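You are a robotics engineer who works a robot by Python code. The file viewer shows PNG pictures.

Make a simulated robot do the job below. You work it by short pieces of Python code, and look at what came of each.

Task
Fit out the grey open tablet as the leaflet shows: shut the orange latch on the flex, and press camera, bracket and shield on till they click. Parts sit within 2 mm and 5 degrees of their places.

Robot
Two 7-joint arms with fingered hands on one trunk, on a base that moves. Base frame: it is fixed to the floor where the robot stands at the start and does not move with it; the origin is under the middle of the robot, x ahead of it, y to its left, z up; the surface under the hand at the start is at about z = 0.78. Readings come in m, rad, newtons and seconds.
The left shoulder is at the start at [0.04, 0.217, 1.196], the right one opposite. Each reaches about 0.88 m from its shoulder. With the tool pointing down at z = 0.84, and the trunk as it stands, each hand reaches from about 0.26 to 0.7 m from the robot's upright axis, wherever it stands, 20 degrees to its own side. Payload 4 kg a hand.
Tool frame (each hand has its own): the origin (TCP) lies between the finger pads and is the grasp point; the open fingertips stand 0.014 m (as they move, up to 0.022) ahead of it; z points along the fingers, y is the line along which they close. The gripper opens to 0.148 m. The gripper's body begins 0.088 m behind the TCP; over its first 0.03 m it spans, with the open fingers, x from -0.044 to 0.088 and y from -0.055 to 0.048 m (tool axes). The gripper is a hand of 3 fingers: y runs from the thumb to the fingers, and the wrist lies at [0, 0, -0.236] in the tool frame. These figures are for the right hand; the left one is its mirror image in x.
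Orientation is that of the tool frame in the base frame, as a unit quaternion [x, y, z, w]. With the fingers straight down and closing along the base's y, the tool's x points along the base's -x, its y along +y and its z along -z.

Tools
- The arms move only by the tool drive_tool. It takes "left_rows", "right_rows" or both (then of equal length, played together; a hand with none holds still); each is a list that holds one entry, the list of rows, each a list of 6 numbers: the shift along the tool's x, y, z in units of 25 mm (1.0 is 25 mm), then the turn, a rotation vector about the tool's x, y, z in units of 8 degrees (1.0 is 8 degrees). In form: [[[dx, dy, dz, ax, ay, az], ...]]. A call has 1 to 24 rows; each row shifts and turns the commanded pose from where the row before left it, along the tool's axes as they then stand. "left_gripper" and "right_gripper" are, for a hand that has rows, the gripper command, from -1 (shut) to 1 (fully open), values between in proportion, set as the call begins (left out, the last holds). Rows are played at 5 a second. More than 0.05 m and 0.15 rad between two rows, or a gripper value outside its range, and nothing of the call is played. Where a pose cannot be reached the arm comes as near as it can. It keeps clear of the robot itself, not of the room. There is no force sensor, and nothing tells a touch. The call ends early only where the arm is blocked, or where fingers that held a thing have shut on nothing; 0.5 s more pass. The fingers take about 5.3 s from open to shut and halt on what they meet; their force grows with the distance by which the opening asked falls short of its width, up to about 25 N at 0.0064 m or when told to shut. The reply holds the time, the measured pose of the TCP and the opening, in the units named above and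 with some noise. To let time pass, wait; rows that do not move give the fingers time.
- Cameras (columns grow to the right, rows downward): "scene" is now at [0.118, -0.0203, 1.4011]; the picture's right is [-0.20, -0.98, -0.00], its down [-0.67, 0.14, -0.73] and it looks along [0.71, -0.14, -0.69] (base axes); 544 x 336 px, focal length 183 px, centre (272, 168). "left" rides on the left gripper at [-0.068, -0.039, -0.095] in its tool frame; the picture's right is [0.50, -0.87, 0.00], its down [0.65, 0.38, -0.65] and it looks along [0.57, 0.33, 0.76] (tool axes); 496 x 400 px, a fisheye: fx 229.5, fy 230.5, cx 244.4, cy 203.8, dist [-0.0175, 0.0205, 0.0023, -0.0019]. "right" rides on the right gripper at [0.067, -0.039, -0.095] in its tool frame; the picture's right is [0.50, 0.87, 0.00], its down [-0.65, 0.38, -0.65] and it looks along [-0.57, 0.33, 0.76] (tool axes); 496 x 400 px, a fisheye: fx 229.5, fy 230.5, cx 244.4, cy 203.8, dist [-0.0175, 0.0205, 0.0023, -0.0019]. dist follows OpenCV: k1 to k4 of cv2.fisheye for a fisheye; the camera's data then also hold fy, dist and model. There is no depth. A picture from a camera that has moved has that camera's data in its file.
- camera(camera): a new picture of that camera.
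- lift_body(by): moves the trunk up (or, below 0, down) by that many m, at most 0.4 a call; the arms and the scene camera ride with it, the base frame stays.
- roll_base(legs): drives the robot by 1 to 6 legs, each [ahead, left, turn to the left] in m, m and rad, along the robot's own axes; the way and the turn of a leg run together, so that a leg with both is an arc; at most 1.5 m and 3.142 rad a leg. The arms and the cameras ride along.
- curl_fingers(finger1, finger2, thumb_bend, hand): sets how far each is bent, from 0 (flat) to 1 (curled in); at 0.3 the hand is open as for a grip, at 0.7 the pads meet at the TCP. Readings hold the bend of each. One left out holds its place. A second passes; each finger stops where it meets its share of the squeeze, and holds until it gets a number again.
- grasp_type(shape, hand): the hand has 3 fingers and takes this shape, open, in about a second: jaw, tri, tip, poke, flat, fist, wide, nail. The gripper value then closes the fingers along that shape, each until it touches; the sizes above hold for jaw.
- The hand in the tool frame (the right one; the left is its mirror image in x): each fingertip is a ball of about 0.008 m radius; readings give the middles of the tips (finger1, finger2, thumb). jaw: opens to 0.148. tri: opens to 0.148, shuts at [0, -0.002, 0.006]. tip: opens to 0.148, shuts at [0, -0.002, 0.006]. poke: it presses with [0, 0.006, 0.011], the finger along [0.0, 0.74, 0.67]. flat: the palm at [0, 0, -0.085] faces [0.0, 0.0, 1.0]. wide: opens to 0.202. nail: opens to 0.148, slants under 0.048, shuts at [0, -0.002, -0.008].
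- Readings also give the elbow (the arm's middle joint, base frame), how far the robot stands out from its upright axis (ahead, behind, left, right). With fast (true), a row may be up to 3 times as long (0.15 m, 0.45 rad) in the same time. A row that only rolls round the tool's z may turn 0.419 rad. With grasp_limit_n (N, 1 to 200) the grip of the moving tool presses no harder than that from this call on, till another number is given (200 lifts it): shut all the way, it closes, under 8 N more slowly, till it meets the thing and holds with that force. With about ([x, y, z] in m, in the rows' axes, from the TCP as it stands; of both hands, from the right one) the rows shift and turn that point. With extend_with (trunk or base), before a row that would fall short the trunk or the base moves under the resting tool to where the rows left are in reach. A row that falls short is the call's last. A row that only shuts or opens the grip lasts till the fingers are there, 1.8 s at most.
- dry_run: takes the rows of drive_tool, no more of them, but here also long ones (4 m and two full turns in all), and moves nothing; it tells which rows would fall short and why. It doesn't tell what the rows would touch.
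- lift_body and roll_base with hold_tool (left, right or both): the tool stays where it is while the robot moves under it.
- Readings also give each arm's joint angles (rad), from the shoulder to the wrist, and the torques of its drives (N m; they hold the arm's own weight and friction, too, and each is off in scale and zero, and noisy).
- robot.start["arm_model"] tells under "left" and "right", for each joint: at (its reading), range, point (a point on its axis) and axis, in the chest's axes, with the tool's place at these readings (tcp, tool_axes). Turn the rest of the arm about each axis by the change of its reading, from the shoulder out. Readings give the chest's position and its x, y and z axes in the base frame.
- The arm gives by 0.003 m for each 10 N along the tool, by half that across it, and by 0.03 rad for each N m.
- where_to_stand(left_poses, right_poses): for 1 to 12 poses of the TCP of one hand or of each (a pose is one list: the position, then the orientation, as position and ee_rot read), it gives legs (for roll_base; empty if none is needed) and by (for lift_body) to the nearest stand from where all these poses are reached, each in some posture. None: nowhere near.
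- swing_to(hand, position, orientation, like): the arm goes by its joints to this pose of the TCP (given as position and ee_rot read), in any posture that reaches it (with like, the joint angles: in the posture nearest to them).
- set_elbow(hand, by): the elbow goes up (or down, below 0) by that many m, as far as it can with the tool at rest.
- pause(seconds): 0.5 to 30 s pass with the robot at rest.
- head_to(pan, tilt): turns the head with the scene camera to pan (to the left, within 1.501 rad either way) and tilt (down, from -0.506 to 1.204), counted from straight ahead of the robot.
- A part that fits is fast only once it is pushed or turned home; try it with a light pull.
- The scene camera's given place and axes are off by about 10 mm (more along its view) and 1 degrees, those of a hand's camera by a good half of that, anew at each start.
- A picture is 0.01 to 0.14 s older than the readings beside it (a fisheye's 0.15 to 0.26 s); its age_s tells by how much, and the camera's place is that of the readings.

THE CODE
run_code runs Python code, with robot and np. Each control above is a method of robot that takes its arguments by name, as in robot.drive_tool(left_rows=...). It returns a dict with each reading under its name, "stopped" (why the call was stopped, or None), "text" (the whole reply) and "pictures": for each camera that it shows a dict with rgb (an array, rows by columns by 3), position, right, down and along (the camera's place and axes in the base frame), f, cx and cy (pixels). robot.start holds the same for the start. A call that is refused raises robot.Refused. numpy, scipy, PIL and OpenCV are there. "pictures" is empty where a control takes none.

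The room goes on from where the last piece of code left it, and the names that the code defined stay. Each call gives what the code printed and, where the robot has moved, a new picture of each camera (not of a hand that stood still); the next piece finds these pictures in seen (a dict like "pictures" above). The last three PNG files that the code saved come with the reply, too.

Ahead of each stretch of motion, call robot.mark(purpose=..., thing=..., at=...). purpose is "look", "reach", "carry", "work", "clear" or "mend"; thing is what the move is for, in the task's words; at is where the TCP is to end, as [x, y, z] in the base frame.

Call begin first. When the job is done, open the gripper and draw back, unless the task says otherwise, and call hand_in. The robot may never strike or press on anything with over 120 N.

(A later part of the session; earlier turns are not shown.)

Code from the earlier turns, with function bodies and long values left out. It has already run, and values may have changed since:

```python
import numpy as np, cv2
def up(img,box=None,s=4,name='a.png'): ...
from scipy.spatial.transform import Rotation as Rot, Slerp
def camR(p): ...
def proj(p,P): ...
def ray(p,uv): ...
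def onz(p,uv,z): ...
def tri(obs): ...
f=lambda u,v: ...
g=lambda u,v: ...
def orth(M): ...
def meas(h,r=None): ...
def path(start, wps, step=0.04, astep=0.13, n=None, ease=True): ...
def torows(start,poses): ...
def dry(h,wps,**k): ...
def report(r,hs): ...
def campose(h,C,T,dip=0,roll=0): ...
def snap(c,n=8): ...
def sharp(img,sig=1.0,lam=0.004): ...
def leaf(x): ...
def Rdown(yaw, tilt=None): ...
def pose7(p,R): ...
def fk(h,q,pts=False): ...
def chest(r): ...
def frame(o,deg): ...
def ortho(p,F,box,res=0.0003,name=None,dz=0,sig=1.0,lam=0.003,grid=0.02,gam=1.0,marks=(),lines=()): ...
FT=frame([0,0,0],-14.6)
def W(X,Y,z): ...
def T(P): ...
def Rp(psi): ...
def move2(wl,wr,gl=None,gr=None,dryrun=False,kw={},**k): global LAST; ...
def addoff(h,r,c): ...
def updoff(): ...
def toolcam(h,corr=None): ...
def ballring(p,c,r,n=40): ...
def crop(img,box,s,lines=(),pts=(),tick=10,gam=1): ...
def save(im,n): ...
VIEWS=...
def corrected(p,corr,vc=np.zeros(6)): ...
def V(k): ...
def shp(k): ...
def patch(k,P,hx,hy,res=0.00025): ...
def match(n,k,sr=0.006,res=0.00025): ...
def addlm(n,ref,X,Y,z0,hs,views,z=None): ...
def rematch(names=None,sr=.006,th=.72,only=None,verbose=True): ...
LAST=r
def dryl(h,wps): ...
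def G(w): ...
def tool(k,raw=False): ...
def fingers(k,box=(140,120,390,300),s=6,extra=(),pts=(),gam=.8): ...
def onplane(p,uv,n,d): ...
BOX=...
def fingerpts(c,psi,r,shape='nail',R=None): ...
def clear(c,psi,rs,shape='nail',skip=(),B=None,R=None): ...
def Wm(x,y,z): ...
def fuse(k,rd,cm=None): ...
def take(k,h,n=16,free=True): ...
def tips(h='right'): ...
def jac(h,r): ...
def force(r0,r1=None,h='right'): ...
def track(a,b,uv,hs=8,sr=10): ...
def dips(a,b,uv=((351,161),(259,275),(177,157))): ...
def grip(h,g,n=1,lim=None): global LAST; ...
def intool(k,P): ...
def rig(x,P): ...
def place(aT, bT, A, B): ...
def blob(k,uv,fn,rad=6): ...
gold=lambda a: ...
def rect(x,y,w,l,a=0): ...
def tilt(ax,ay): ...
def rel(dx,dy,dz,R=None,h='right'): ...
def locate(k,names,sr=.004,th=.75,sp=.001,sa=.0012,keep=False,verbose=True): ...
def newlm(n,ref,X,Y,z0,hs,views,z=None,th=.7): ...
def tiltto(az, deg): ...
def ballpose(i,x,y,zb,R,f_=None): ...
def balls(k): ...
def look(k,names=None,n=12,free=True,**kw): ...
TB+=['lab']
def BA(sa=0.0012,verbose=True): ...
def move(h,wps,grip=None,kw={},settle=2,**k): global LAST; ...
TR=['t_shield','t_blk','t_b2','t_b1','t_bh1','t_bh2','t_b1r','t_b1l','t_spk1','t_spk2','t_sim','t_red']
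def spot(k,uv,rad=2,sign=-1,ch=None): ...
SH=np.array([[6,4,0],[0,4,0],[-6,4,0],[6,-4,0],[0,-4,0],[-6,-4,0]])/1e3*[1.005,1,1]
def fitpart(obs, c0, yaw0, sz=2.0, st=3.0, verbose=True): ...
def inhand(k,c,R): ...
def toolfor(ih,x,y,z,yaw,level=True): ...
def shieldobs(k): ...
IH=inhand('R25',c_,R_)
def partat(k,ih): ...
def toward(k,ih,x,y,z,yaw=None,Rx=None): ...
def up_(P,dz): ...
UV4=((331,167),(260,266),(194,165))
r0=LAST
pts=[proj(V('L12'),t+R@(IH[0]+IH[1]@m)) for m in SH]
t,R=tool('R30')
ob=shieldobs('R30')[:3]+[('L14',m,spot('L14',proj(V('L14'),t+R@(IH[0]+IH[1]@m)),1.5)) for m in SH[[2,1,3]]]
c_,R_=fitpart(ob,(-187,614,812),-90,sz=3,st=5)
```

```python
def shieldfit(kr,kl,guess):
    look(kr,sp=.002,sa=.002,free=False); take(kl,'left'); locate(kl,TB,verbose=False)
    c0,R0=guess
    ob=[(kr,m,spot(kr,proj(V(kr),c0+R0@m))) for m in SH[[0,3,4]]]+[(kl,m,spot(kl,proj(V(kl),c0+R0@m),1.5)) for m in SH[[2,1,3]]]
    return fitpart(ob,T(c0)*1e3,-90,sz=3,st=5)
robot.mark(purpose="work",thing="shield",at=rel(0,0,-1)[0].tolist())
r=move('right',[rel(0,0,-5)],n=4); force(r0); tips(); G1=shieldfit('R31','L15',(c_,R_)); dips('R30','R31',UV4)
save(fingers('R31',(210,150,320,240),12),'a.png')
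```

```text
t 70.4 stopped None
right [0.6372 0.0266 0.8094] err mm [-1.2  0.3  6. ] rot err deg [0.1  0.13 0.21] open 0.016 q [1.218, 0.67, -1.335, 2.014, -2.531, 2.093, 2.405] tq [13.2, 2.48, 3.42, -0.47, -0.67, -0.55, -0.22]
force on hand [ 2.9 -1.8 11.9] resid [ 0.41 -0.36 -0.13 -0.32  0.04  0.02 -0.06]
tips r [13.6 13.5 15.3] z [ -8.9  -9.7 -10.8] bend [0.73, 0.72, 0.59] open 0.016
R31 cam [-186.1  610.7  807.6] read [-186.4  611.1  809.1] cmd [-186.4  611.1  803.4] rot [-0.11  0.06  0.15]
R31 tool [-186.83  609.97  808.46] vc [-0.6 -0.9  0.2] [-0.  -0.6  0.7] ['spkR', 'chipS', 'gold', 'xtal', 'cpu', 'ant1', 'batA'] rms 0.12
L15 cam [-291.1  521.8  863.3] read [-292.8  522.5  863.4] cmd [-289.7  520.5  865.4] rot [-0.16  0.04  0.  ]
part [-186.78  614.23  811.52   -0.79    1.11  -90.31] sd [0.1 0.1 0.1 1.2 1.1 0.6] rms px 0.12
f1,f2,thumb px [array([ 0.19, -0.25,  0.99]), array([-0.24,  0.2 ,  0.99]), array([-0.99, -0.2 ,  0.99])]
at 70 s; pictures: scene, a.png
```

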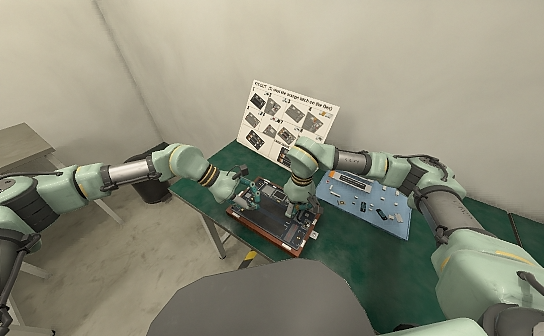

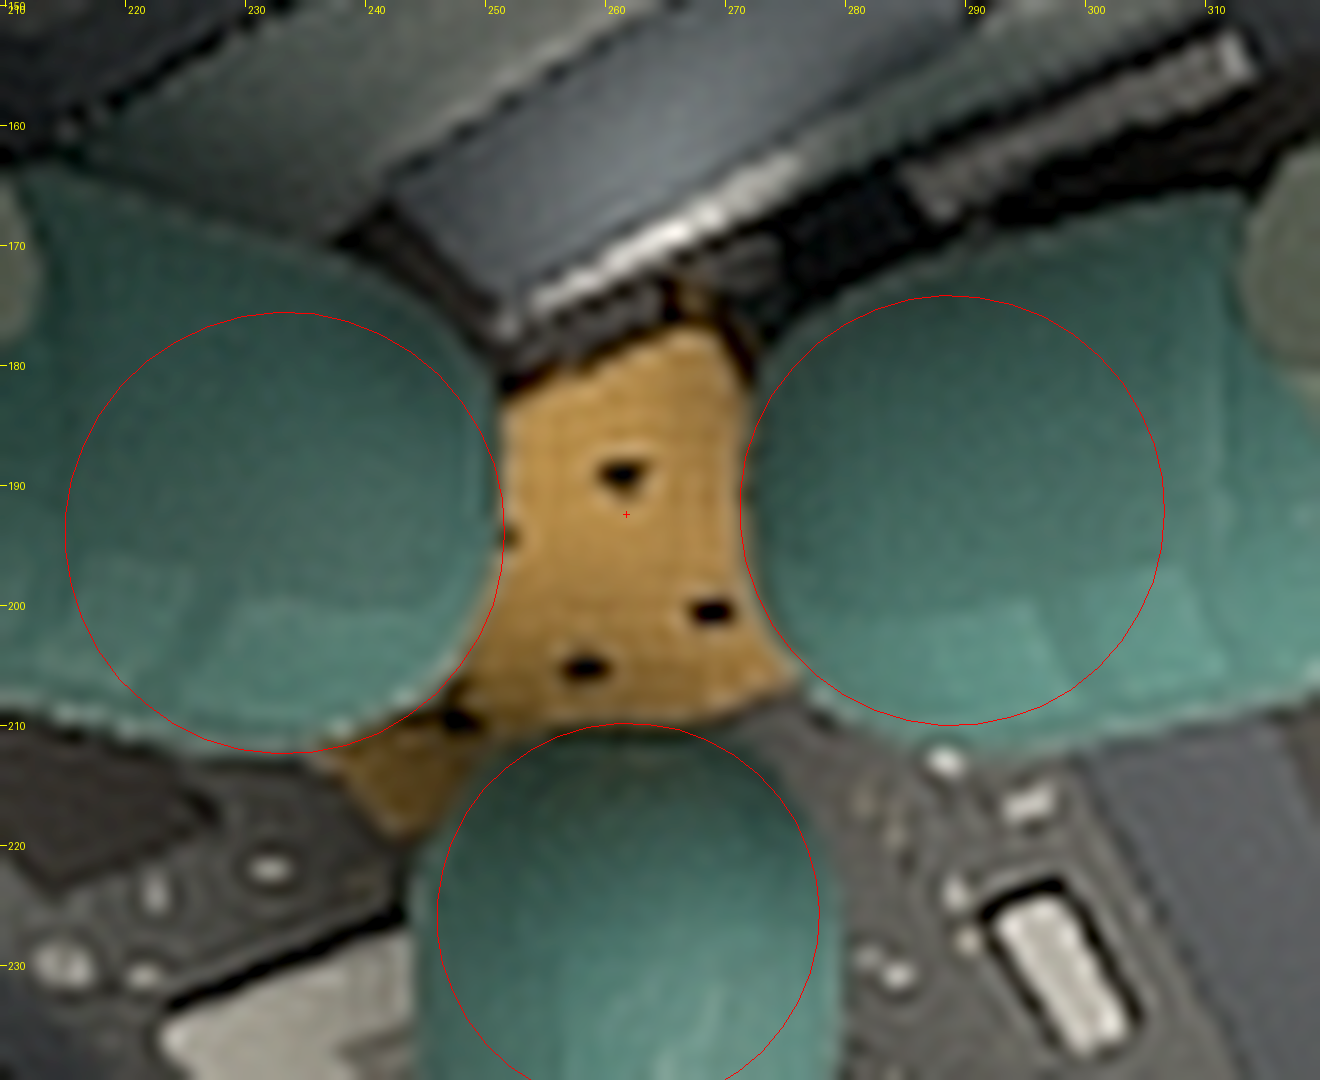

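```python
r=move('right',[rel(0,0,8)],n=4,settle=3); force(r0); tips(); G2=shieldfit('R32','L16',(G1[0]+Wm(0,0,.7),G1[1])); dips('R30','R32',UV4)
```

```text
t 71.9 stopped None
right [0.6383 0.026  0.813 ] err mm [-0.1 -0.3  1.6] rot err deg [-0.03  0.23  0.21] open 0.0145 q [1.227, 0.67, -1.333, 2.018, -2.525, 2.1, 2.405] tq [17.38, 3.23, 5.98, 1.42, -0.12, 0.01, -0.17]
force on hand [-0.1 -0.5 -0.6] resid [ 0.61  0.19 -0.36  0.23  0.01 -0.06 -0.01]
tips r [13.6 13.5 14.6] z [-8.9 -9.7 -9.3] bend [0.72, 0.72, 0.59] open 0.0145
R32 cam [-187.9  611.   812.3] read [-186.1  612.3  812.7] cmd [-186.4  611.1  811.4] rot [-0.09  0.02  0.31]
R32 tool [-187.37  610.55  810.67] vc [-0.3 -1.1 -1.8] [-0.6 -1.3 -0.8] ['spkR', 'chipS', 'gold', 'simtxt', 'simc', 'wire', 'xtal', 'cpu', 'ant1', 'batA'] rms 0.26
L16 cam [-292.8  521.3  863.3] read [-292.5  523.8  863.9] cmd [-289.7  520.5  865.4] rot [-0.17  0.12 -0.01]
part [-187.23  614.75  813.45    0.91   -0.58  -90.47] sd [0.1 0.1 0.1 1.3 1.1 0.6] rms px 0.08
f1,f2,thumb px [array([-0.03, -0.1 ,  0.99]), array([-0.09, -0.1 ,  0.99]), array([-0.21, -0.04,  0.99])]
at 72 s; pictures: scene, right
```

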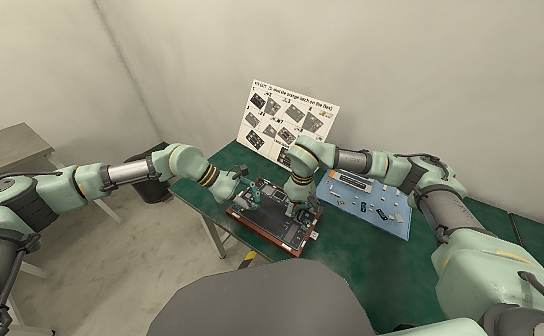

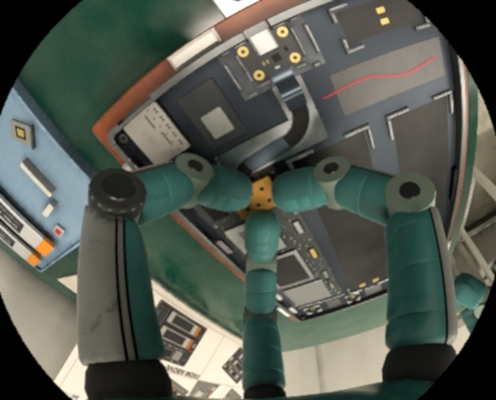

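```python
r=move('right',[rel(0.3,-.3,-2.6)],n=2,settle=1)
r=grip('right',G(0.025),1)
r=move('right',[rel(0,0,7),rel(0,3.5,9)],n=4)
look('R33',sp=.002,sa=.002); take('L17','left'); locate('L17',TB,verbose=False)
save(np.hstack([ortho(V(k),FT,(-0.205,-0.168,0.595,0.634),0.00006,dz=.8118,gam=.9,grid=.005,lam=.002,lines=[rect(-186.7,614.3,18.3,24.3,-.4)]) for k in('R33','L17')]),'a.png')
```

```text
t 72.7 stopped None
right [0.6371 0.0274 0.8105] err mm [-0.9  1.3  1.7] rot err deg [-0.01  0.11  0.21] open 0.0146 q [1.222, 0.67, -1.335, 2.019, -2.531, 2.096, 2.409] tq [14.82, 2.9, 5.09, 1.53, 0.16, 0.06, -0.13]
t 74.1 stopped None
right [0.6374 0.0257 0.8097] err mm [-0.6 -0.4  0.9] rot err deg [0.11 0.01 0.32] open 0.0256 q [1.22, 0.67, -1.335, 2.021, -2.531, 2.094, 2.409] tq [15.99, 3.26, 5.6, 1.0, -0.15, -0.01, -0.16]
tips r [20.2 21.9 20.7] z [-8.2 -9.2 -8.5] bend [0.69, 0.69, 0.57] open 0.0256
t 75.5 stopped None
right [0.6415 0.0254 0.8176] err mm [ 0.1  0.2 -0.2] rot err deg [-0.03  0.23  0.21] open 0.0248 q [1.237, 0.677, -1.33, 2.014, -2.515, 2.105, 2.393] tq [17.24, 3.05, 5.98, 1.3, -0.03, 0.04, -0.17]
R33 cam [-185.9  614.6  817.1] read [-186.3  615.6  817.3] cmd [-186.1  614.3  817.8] rot [-0.15 -0.03  0.33]
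R33 tool [-186.69  614.23  816.07] vc [-0.5 -0.7 -1.5] [ 0.6 -1.9 -0.5] ['spkR', 'chipS', 'gold', 'simtxt', 'simc', 'wire', 'xtal', 'cpu', 'ant1', 'batA'] rms 0.22
L17 cam [-292.8  521.2  863.4] read [-292.4  523.8  863.8] cmd [-289.7  520.5  865.4] rot [-0.17  0.12 -0.01]
at 76 s; pictures: scene, right, a.png
```

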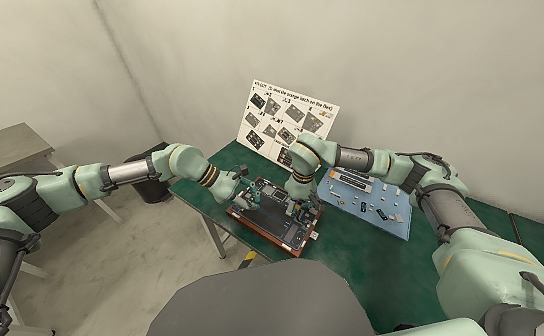

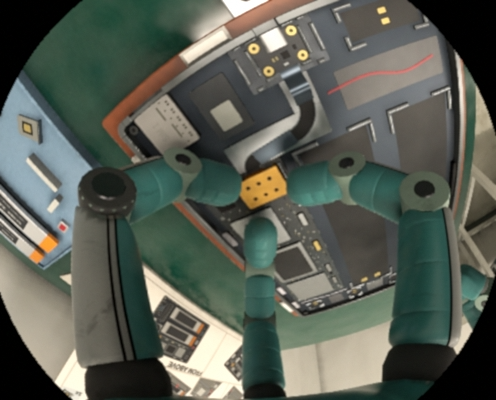

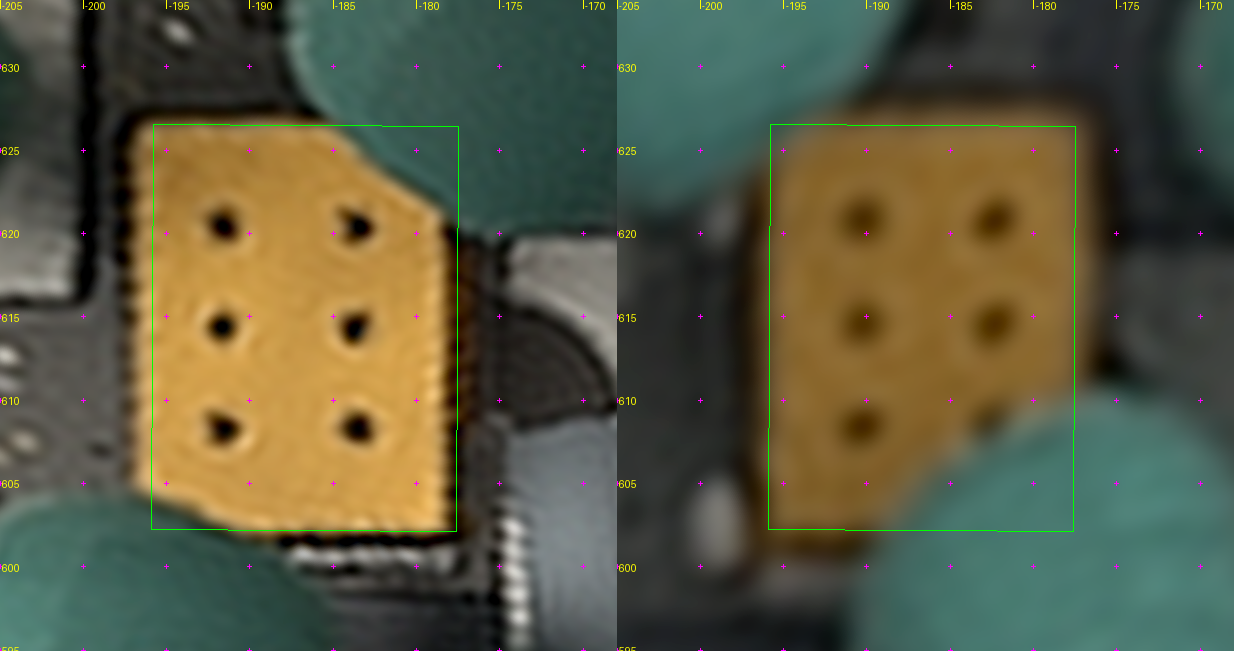

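```python
def shfit(kr,kl,z=812.3,iR=range(6),iL=(1,2,3,4,5)):
    c0=Wm(-186.9,614.4,z); R0=Rot.from_euler('z',-90.3-104.6,degrees=True).as_matrix()
    return fitpart([(kr,m,spot(kr,proj(V(kr),c0+R0@m))) for m in SH[list(iR)]]+[(kl,m,spot(kl,proj(V(kl),c0+R0@m),1.5)) for m in SH[list(iL)]],(-186.9,614.4,z),-90,sz=3,st=5)
shfit('R33','L17')
r=grip('right',G(0.002),1,10); r0=LAST
r=move('right',[rel(-.2,0,-4.5),rel(-.2,0,-13.5)],n=8); force(r0); tips()
look('R34',sp=.002,sa=.002,free=False); save(fingers('R34',(190,140,340,260),8),'a.png')
```

```text
part [-186.95  614.07  812.78    0.11   -0.23  -90.07] sd [0.1 0.  0.1 0.8 0.9 0.4] rms px 0.08
t 77.2 stopped None
right [0.6414 0.0254 0.8175] err mm [ 0.   0.2 -0.3] rot err deg [-0.03  0.23  0.21] open 0.0 q [1.237, 0.677, -1.33, 2.016, -2.515, 2.105, 2.393] tq [16.94, 2.7, 6.03, 1.23, -0.02, 0.07, -0.17]
tips r [7.1 8.1 6.8] z [-6.5 -6.4 -7.2] bend [0.74, 0.74, 0.64] open 0.0
t 79.3 stopped None
right [0.64   0.0265 0.8121] err mm [-1.4  1.1  7.8] rot err deg [0.11 0.01 0.32] open 0.0 q [1.223, 0.675, -1.332, 2.009, -2.524, 2.091, 2.396] tq [11.25, 3.56, 2.31, 0.22, -0.38, -0.23, -0.16]
force on hand [ 1.1 -1.2 14.6] resid [-0.4   0.52  0.13  0.33 -0.02 -0.05  0.01]
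tips r [6.2 7.1 7.2] z [-8.  -8.2 -8.7] bend [0.75, 0.75, 0.64] open 0.0
R34 cam [-186.2  613.9  810.4] read [-187.   613.9  811.8] cmd [-186.3  614.3  804.3] rot [-0.19  0.19  0.24]
R34 tool [-187.25  612.65  810.5 ] vc [-0.6 -1.4 -0.6] [ 0.4 -2.6  1.7] ['spkR', 'chipS', 'gold', 'simtxt', 'simc', 'wire', 'xtal', 'cpu', 'ant1', 'slots', 'simc2'] rms 0.21
at 79 s; pictures: scene, right, a.png
```

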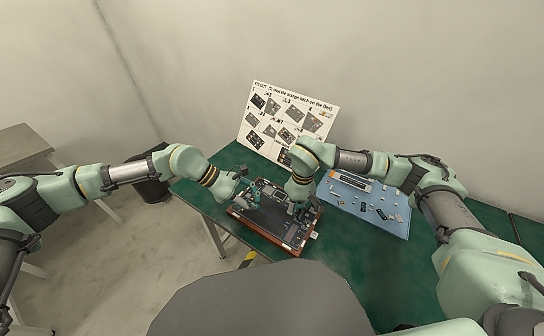

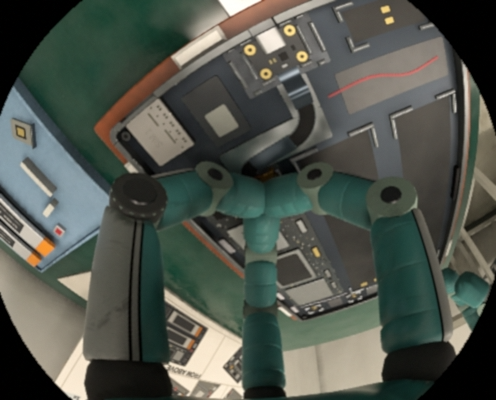

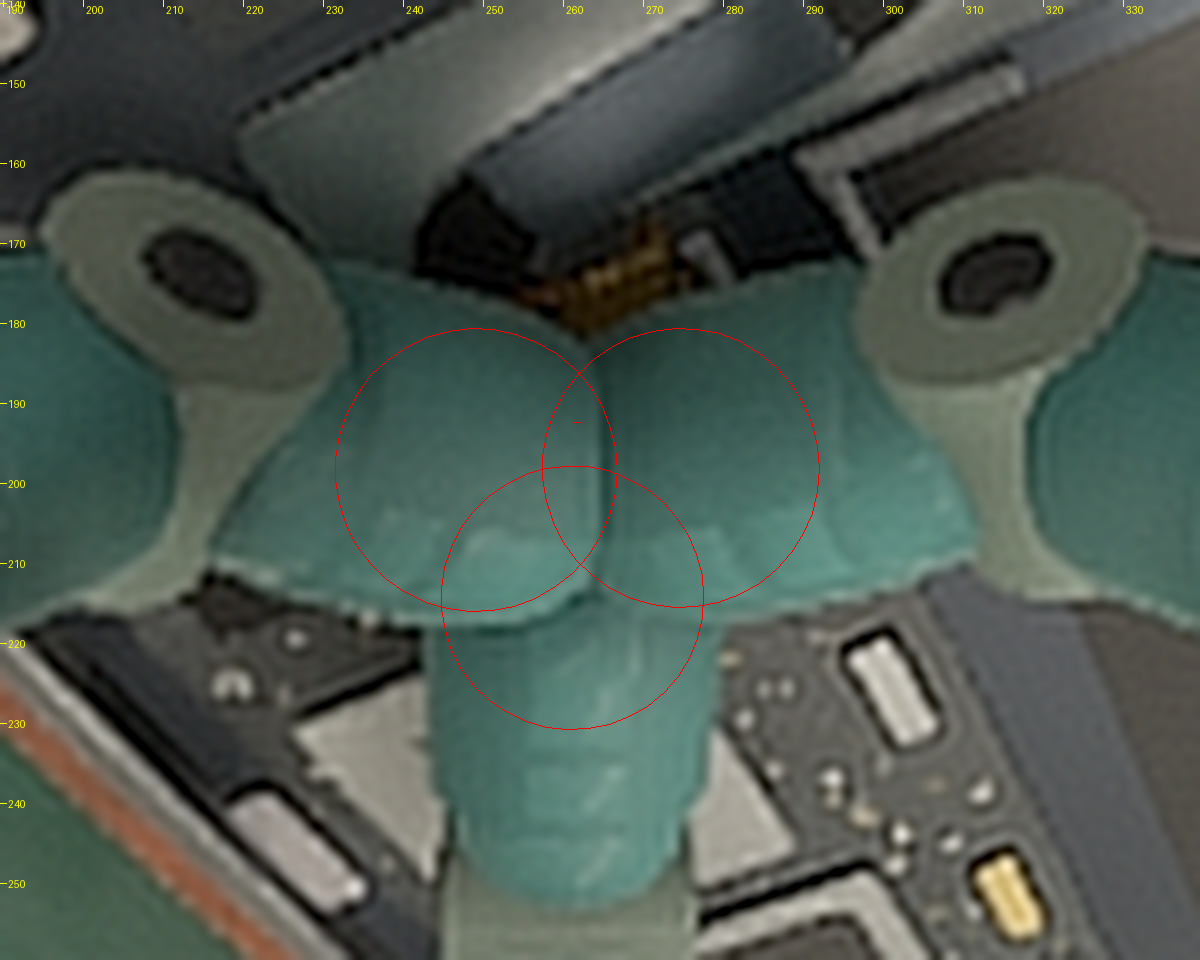

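```python
r=move('right',[rel(0,0,-3)],n=2,settle=1); force(r0); tips()
r=move('right',[rel(0,0,17)],n=4,settle=0)
r=grip('right',G(0.029),1)
look('R35',sp=.002,sa=.002); take('L18','left'); locate('L18',TB,verbose=False)
shfit('R35','L18',811.5)
save(np.hstack([ortho(V(k),FT,(-0.205,-0.168,0.595,0.634),0.00006,dz=.8115,gam=.9,grid=.005,lam=.002,lines=[rect(-186.7,614.3,18.3,24.3,-.4)]) for k in('R35','L18')]),'a.png')
```

```text
t 80.0 stopped None
right [0.64   0.0266 0.8118] err mm [-1.4  1.2 10.5] rot err deg [0.23 0.03 0.32] open 0.0 q [1.222, 0.675, -1.33, 2.009, -2.524, 2.089, 2.395] tq [8.66, 3.52, 1.02, -0.28, -0.53, -0.4, -0.13]
force on hand [ 2.  -1.4 20.7] resid [-0.84  0.59  0.34  0.35 -0.03 -0.04  0.04]
tips r [6.2 6.6 7.2] z [-8.  -8.2 -8.7] bend [0.75, 0.75, 0.64] open 0.0
t 81.4 stopped None
right [0.6407 0.0251 0.8195] err mm [-0.7 -0.3  1.2] rot err deg [-0.01  0.11  0.21] open 0.0 q [1.241, 0.679, -1.33, 2.021, -2.515, 2.108, 2.396] tq [17.49, 2.43, 6.09, 1.34, 0.09, 0.16, -0.18]
t 82.6 stopped None
right [0.6401 0.0248 0.8209] err mm [-1.3 -0.6  2.6] rot err deg [-0.01  0.11  0.21] open 0.0297 q [1.241, 0.679, -1.33, 2.023, -2.513, 2.11, 2.396] tq [16.51, 2.97, 6.03, 0.99, -0.02, 0.05, -0.14]
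tips r [23.5 23.  22.9] z [-8.8 -8.2 -7.6] bend [0.67, 0.67, 0.55] open 0.0297
R35 cam [-184.3  614.   819.1] read [-185.3  614.4  820.6] cmd [-186.3  614.3  818.3] rot [-0.08  0.02  0.24]
R35 tool [-185.61  612.81  818.37] vc [-0.2 -1.5 -0.8] [-0.3 -1.3  0.6] ['spkR', 'chipS', 'gold', 'simc', 'wire', 'xtal', 'cpu', 'ant1', 'batA'] rms 0.22
L18 cam [-292.9  521.9  863.5] read [-292.2  522.5  863.6] cmd [-289.7  520.5  865.4] rot [-0.23  0.11 -0.06]
part [-186.77  614.16  811.49   -0.29    1.2   -89.89] sd [0.1 0.  0.1 0.8 0.9 0.4] rms px 0.09
at 83 s; pictures: scene, right, a.png
```

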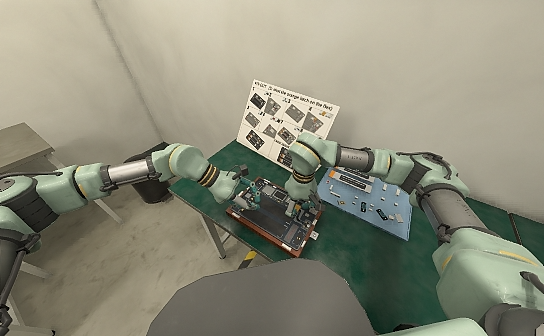

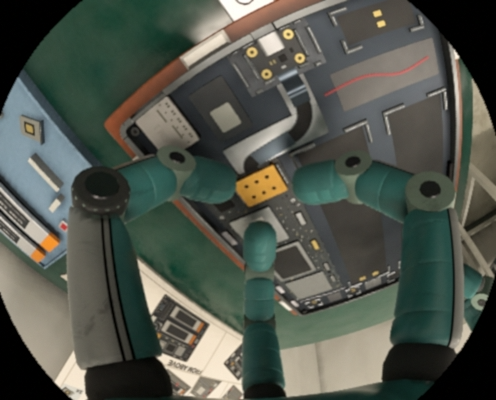

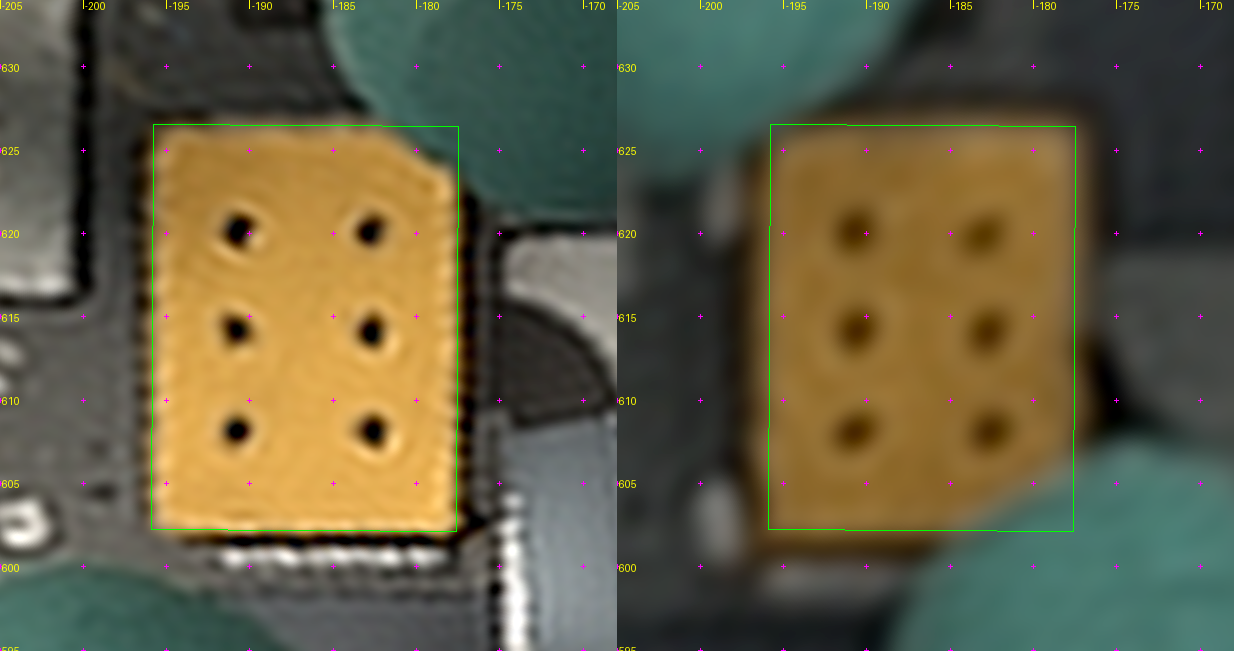

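```python
BOX.pop('shield'); BOX.pop('hump'); TR.remove('t_shield')
print(clear((118.0,785,783.3),56,[24,20,15],skip=['bracket']))
robot.mark(purpose="reach",thing="bracket",at=Wm(118,785,783.5).tolist())
wps=[rel(8,4,14),(Wm(100,775,825),Rp(54)),(Wm(118,785,808),Rp(56)),(Wm(118,785,794),Rp(56))]
r=move('right',wps,grip=G(.033),step=.028,settle=4); tips()
look('R36',TR,sp=.0015)
save(fingers('R36',(120,90,400,300),5),'a.png')
save(np.hstack([ortho(V(k),FT,(0.08,0.14,0.755,0.81),0.00012,dz=.7868,grid=.005,lines=[rect(118.25,784.4,33,18.7,115.9)]) for k in('R4','R8','R36')]),'b.png')
```

```text
[('b5', 1.1), ('rimR', 3.9), ('spk2', 7.8)]
t 86.9 stopped None
right [ 0.7311 -0.312   0.7928] err mm [ 1.2  0.1 -1.2] rot err deg [ 0.39  0.27 -0.18] open 0.032 q [1.063, 1.513, -1.325, 1.901, -2.15, 1.587, 1.285] tq [7.63, 9.68, 6.04, 0.51, -0.08, 0.02, -0.18]
tips r [24.6 23.7 25.1] z [-8.  -7.5 -8.2] bend [0.66, 0.66, 0.54] open 0.032
R36 cam [116.7 785.  791.4] read [117.6 787.3 792.5] cmd [118. 785. 794.] rot [-0.31  0.24  0.06]
R36 tool [119.08 785.83 792.04] vc [ 1.5  0.2 -0.6] [-0.7  0.3 -1.2] ['t_blk', 't_bh1', 't_bh2', 't_b1r', 't_b1l'] rms 0.21
at 87 s; pictures: scene, right, a.png, b.png
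```

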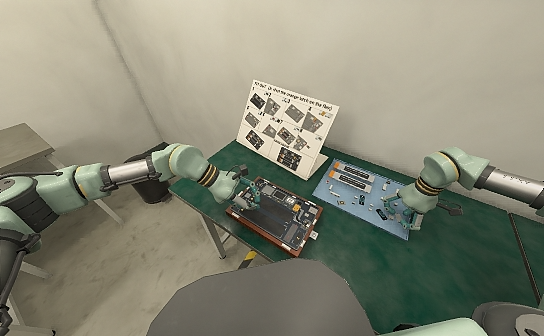

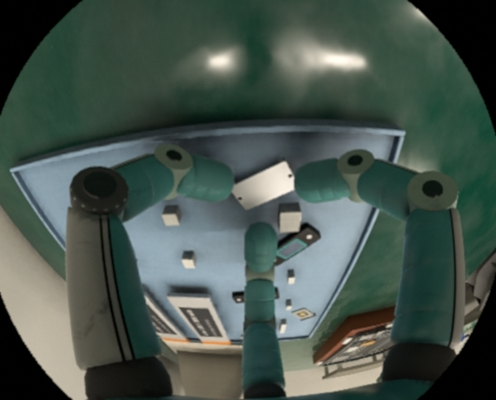

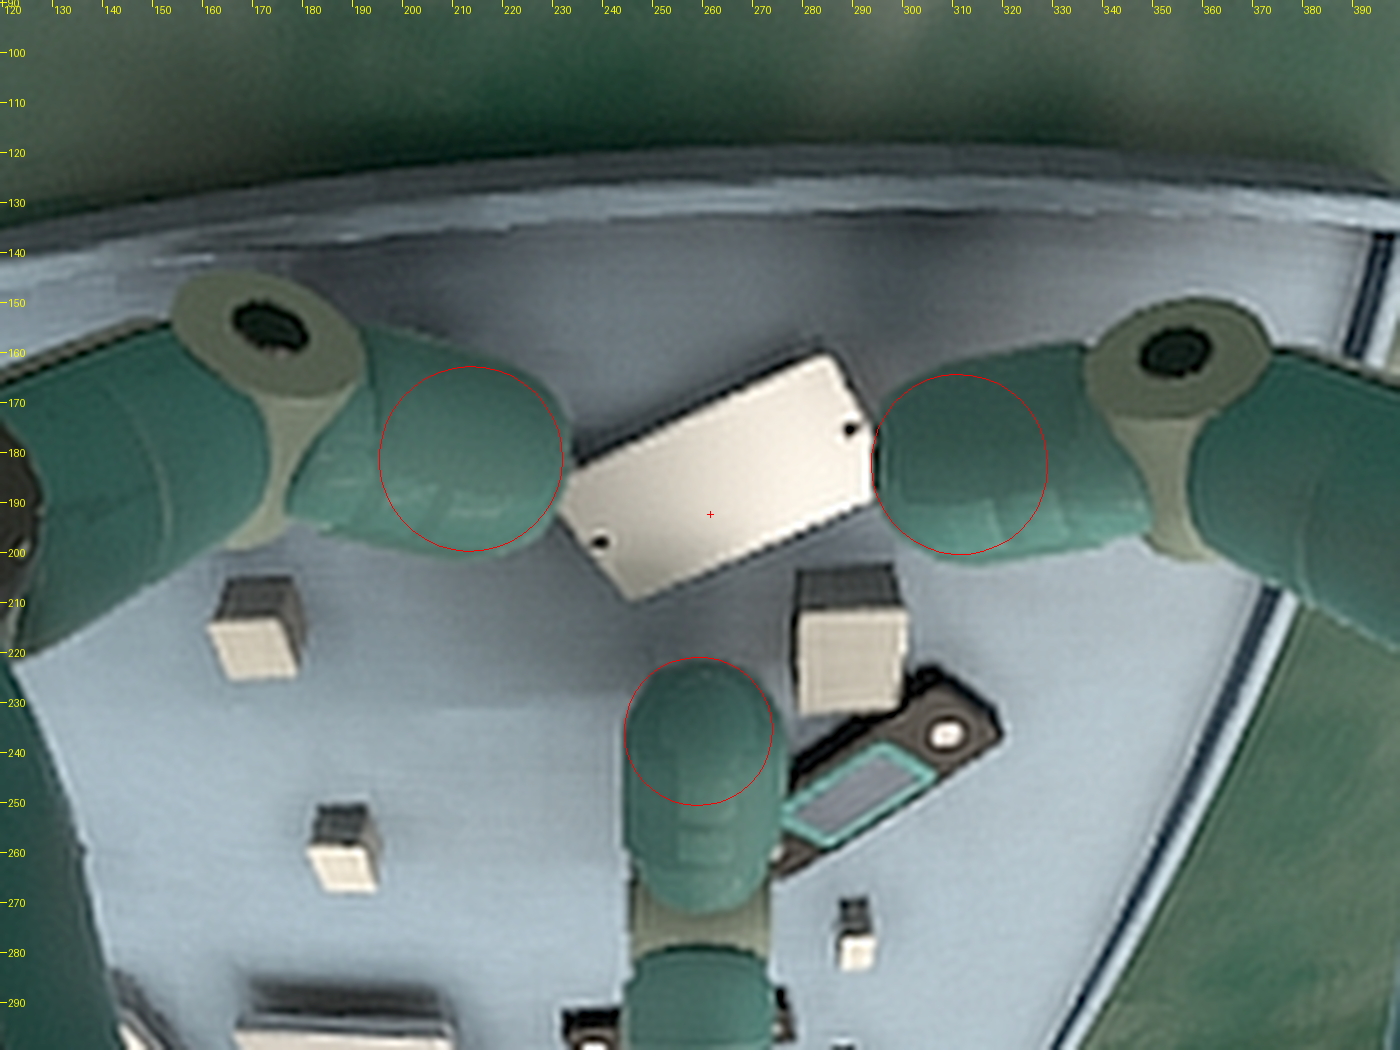

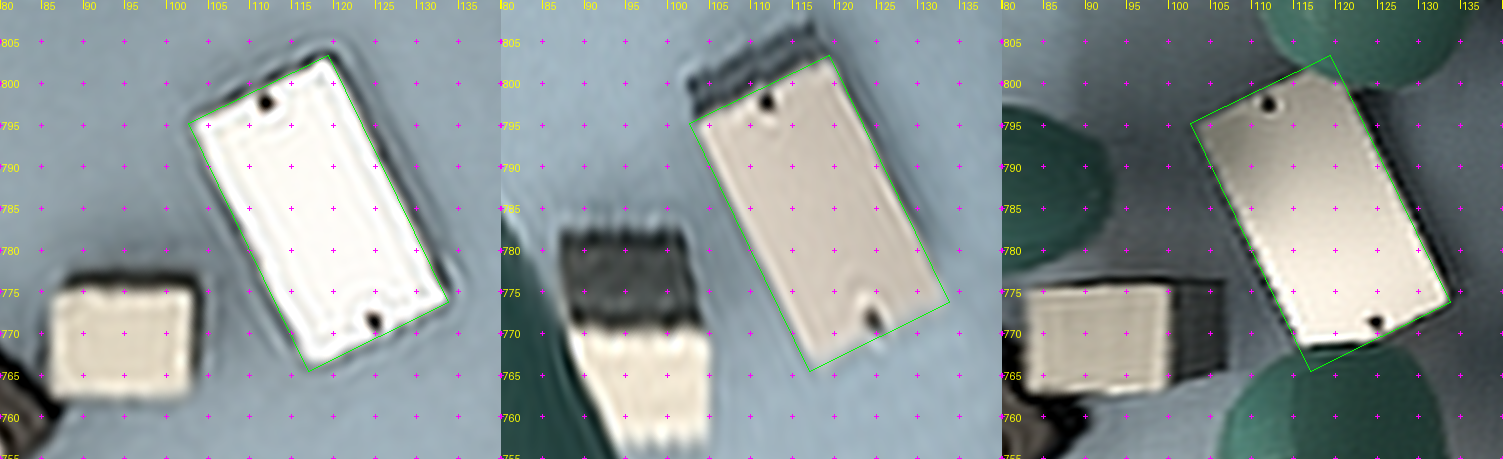

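```python
r=move('right',[(Wm(117.3,784.5,785.2),Rp(56))],n=4); look('R37',TR,sp=.0015); UV5=((355,160),(259,277),(173,155)); dips('R36','R37',UV5); print(LAST['chest position'])
```

```text
t 88.7 stopped None
right [ 0.729  -0.3108  0.7843] err mm [-0.6  0.5 -0.9] rot err deg [ 0.39  0.27 -0.18] open 0.032 q [1.047, 1.508, -1.332, 1.899, -2.15, 1.56, 1.3] tq [8.24, 8.99, 6.18, 0.53, -0.09, 0.15, -0.13]
R37 cam [117.8 785.2 783.7] read [117. 785. 784.] cmd [117.3 784.5 785.2] rot [-0.32  0.24 -0.  ]
R37 tool [118.74 784.33 784.28] vc [ 1.3 -0.6 -0. ] [-0.6  0.  -0.5] ['t_blk', 't_bh1', 't_bh2', 't_b1r', 't_b1l'] rms 0.21
f1,f2,thumb px [array([0.07, 0.05, 0.99]), array([0.04, 0.01, 1.  ]), array([-0.04, -0.  ,  1.  ])]
[0.1833, -0.0424, 1.1175]
at 89 s; pictures: scene, right
```

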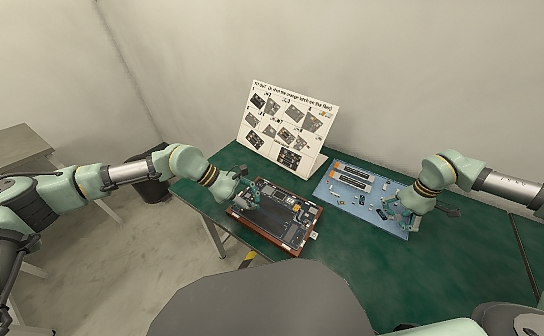

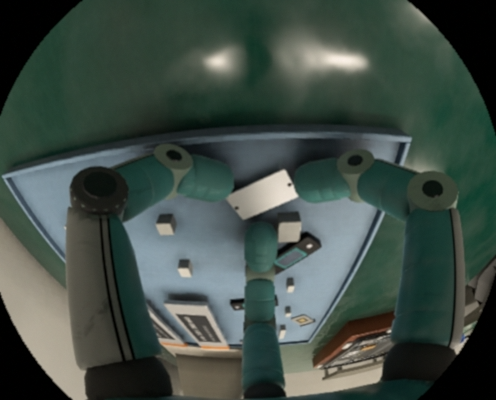

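```python
r=move('right',[rel(0,0,-.7)],n=1,settle=7,grip=-1,kw=dict(grasp_limit_n=5)); tips()
if LAST['right_opening']>0.019: r=grip('right',-1,1,5)
robot.mark(purpose="carry",thing="bracket",at=Wm(-134,570,810).tolist())
r=move('right',[rel(0,0,22)],n=4); tips()
look('R38',TR[:2]+TR[4:]); save(fingers('R38',(200,150,320,250),12),'a.png')
```

```text
t 91.3 stopped None
right [ 0.7305 -0.3104  0.7861] err mm [0.9 0.9 1.6] rot err deg [ 0.32  0.12 -0.07] open 0.0152 q [1.049, 1.508, -1.33, 1.899, -2.152, 1.562, 1.3] tq [7.11, 8.79, 5.27, 0.15, -0.02, -0.01, -0.17]
tips r [14.9 14.4 15.3] z [-8.  -9.  -8.9] bend [0.72, 0.72, 0.59] open 0.0152
t 92.6 stopped None
right [ 0.7294 -0.3103  0.8062] err mm [-0.2  1.  -0.3] rot err deg [ 0.28  0.23 -0.07] open 0.0149 q [1.079, 1.52, -1.302, 1.918, -2.157, 1.632, 1.272] tq [8.41, 9.17, 6.32, 0.55, -0.1, 0.13, -0.14]
tips r [14.9 14.4 15.3] z [-8.  -9.  -8.9] bend [0.72, 0.72, 0.59] open 0.0149
R38 cam [115.5 783.5 805.5] read [116.4 785.3 805.9] cmd [117.3 784.5 806.5] rot [-0.24  0.18 -0.06]
no landmarks
at 93 s; pictures: scene, right, a.png
```

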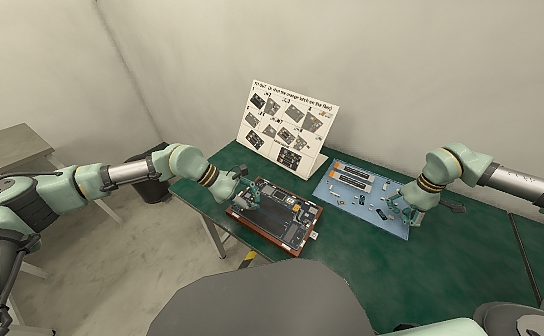

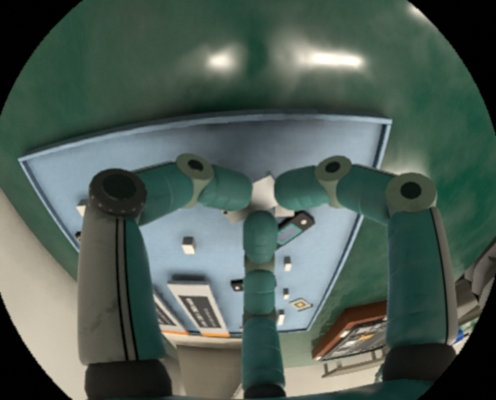

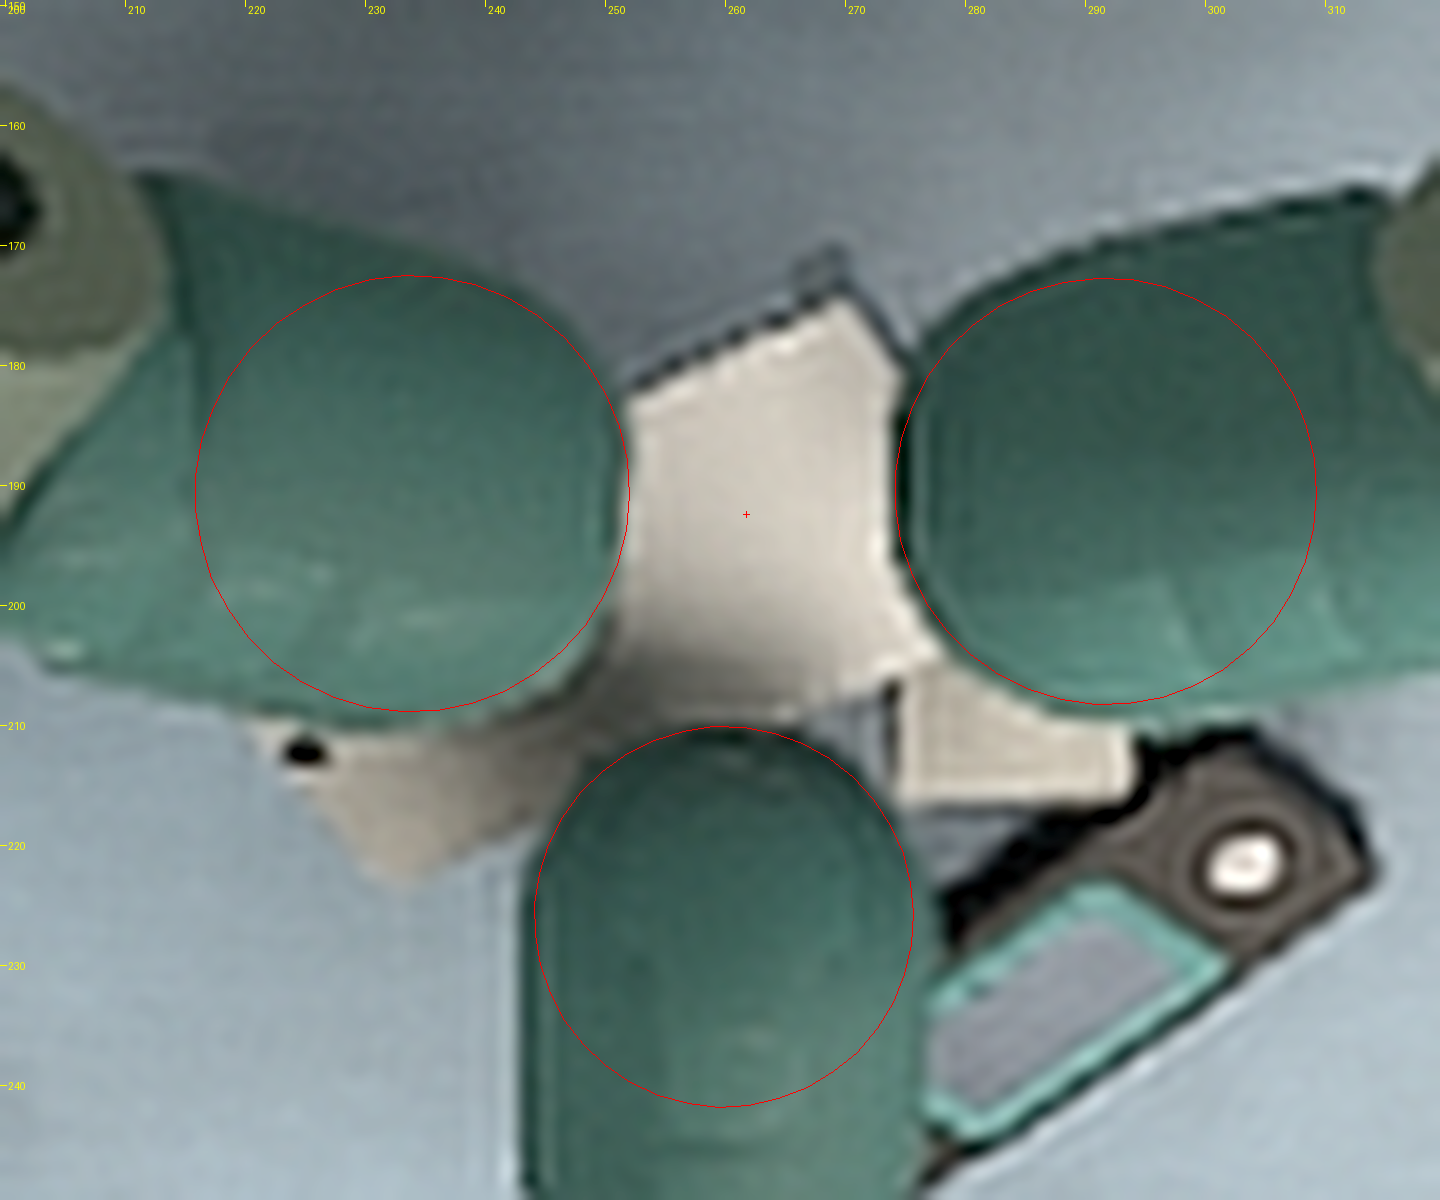

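```python
BR=np.array([[14.8,0,0],[-16.3,-9.1,0],[16.3,9.1,0],[-16.3,9.1,0],[16.3,-9.1,0],[-14.8,0,0]])/1e3
uB=[spot('R38',(224.9,212.2)),np.array([269.5,173.6]),np.array([232.8,224.])]
tz=T(tool('R38')[0])*1e3
c_,R_=fitpart([('R38',m,u) for m,u in zip(BR,uB)],tz+[-3,6,2.6],116,sz=.3,st=1); IH=inhand('R38',c_,R_); print(IH[0]*1e3)
save(np.hstack([ortho(V(k),FT,(-0.150,-0.116,0.554,0.60),0.00007,dz=.8088,gam=.8,grid=.005,lam=.002,lines=[rect(-133.8,576.6,18.2,32.6,-.4)]) for k in('L4','R25','L10')]),'c.png')
P=toolfor(IH,-133.8,576.6,821,89.6,level=False)
wps=[(Wm(100,770,832),Rp(54)),(P[0]+Wm(15,12,22),Rp(33)),up_(P,10),P]
r=dry('right',wps,step=.025)
if 'every row' in r['text']:
    r=move('right',wps,step=.025,settle=4); tips(); look('R39',sp=.002,sa=.002); take('L19','left'); locate('L19',TB)
    save(fingers('R39',(200,150,320,250),12),'a.png'); save(crop(sharp(VIEWS['L19'][1]['avg'],1,.003),(220,0,320,70),13,gam=.8),'b.png')
```

```text
part [113.49 790.7  808.59  -1.09  -0.27 118.39] sd [0.2 0.1 0.3 0.7 0.6 0.3] rms px 0.14
[-6.0019 -3.5867 -2.5944]
every row is in reach
right fingertips at the last pose, as now bent (base frame): [[0.57, -0.009, 0.826], [0.595, -0.004, 0.827], [0.587, -0.028, 0.827]]
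t 97.1 stopped None
right [ 0.583  -0.012   0.8195] err mm [-2.1  1.7  1.1] rot err deg [0.23 0.03 0.07] open 0.0149 q [1.197, 0.745, -1.33, 2.285, -2.541, 2.147, 2.601] tq [14.63, 3.6, 5.31, 1.19, 0.04, 0.02, -0.2]
tips r [13.1 14.4 15.3] z [-8.2 -9.  -8.9] bend [0.72, 0.72, 0.59] open 0.0149
R39 cam [-134.8  567.7  818.7] read [-135.3  568.4  819.2] cmd [-134.3  569.6  818.4] rot [-0.12  0.28  0.24]
R39 tool [-134.85  566.86  818.22] vc [-0.1 -1.9 -0.6] [-0.3 -1.5 -0.1] ['spkR', 'chipS', 'chipB', 'gold', 'simtxt', 'simc', 'ant1', 'ant2', 'batA', 'slots', 'simc2'] rms 0.16
L19 cam [-292.3  520.9  862.2] read [-292.4  522.1  863.9] cmd [-289.7  520.5  865.4] rot [-0.2   0.01 -0.15]
L19 tool [-292.97  521.91  864.26] vc [-0.6  0.5  1.4] [-0.  -0.4  1.4] ['spkR', 'chipB', 'gold', 'wire', 'xtal', 'cpu', 'ant1', 'spkL', 'campad', 'simc2'] rms 0.11
at 97 s; pictures: scene, right, c.png, a.png, b.png
```

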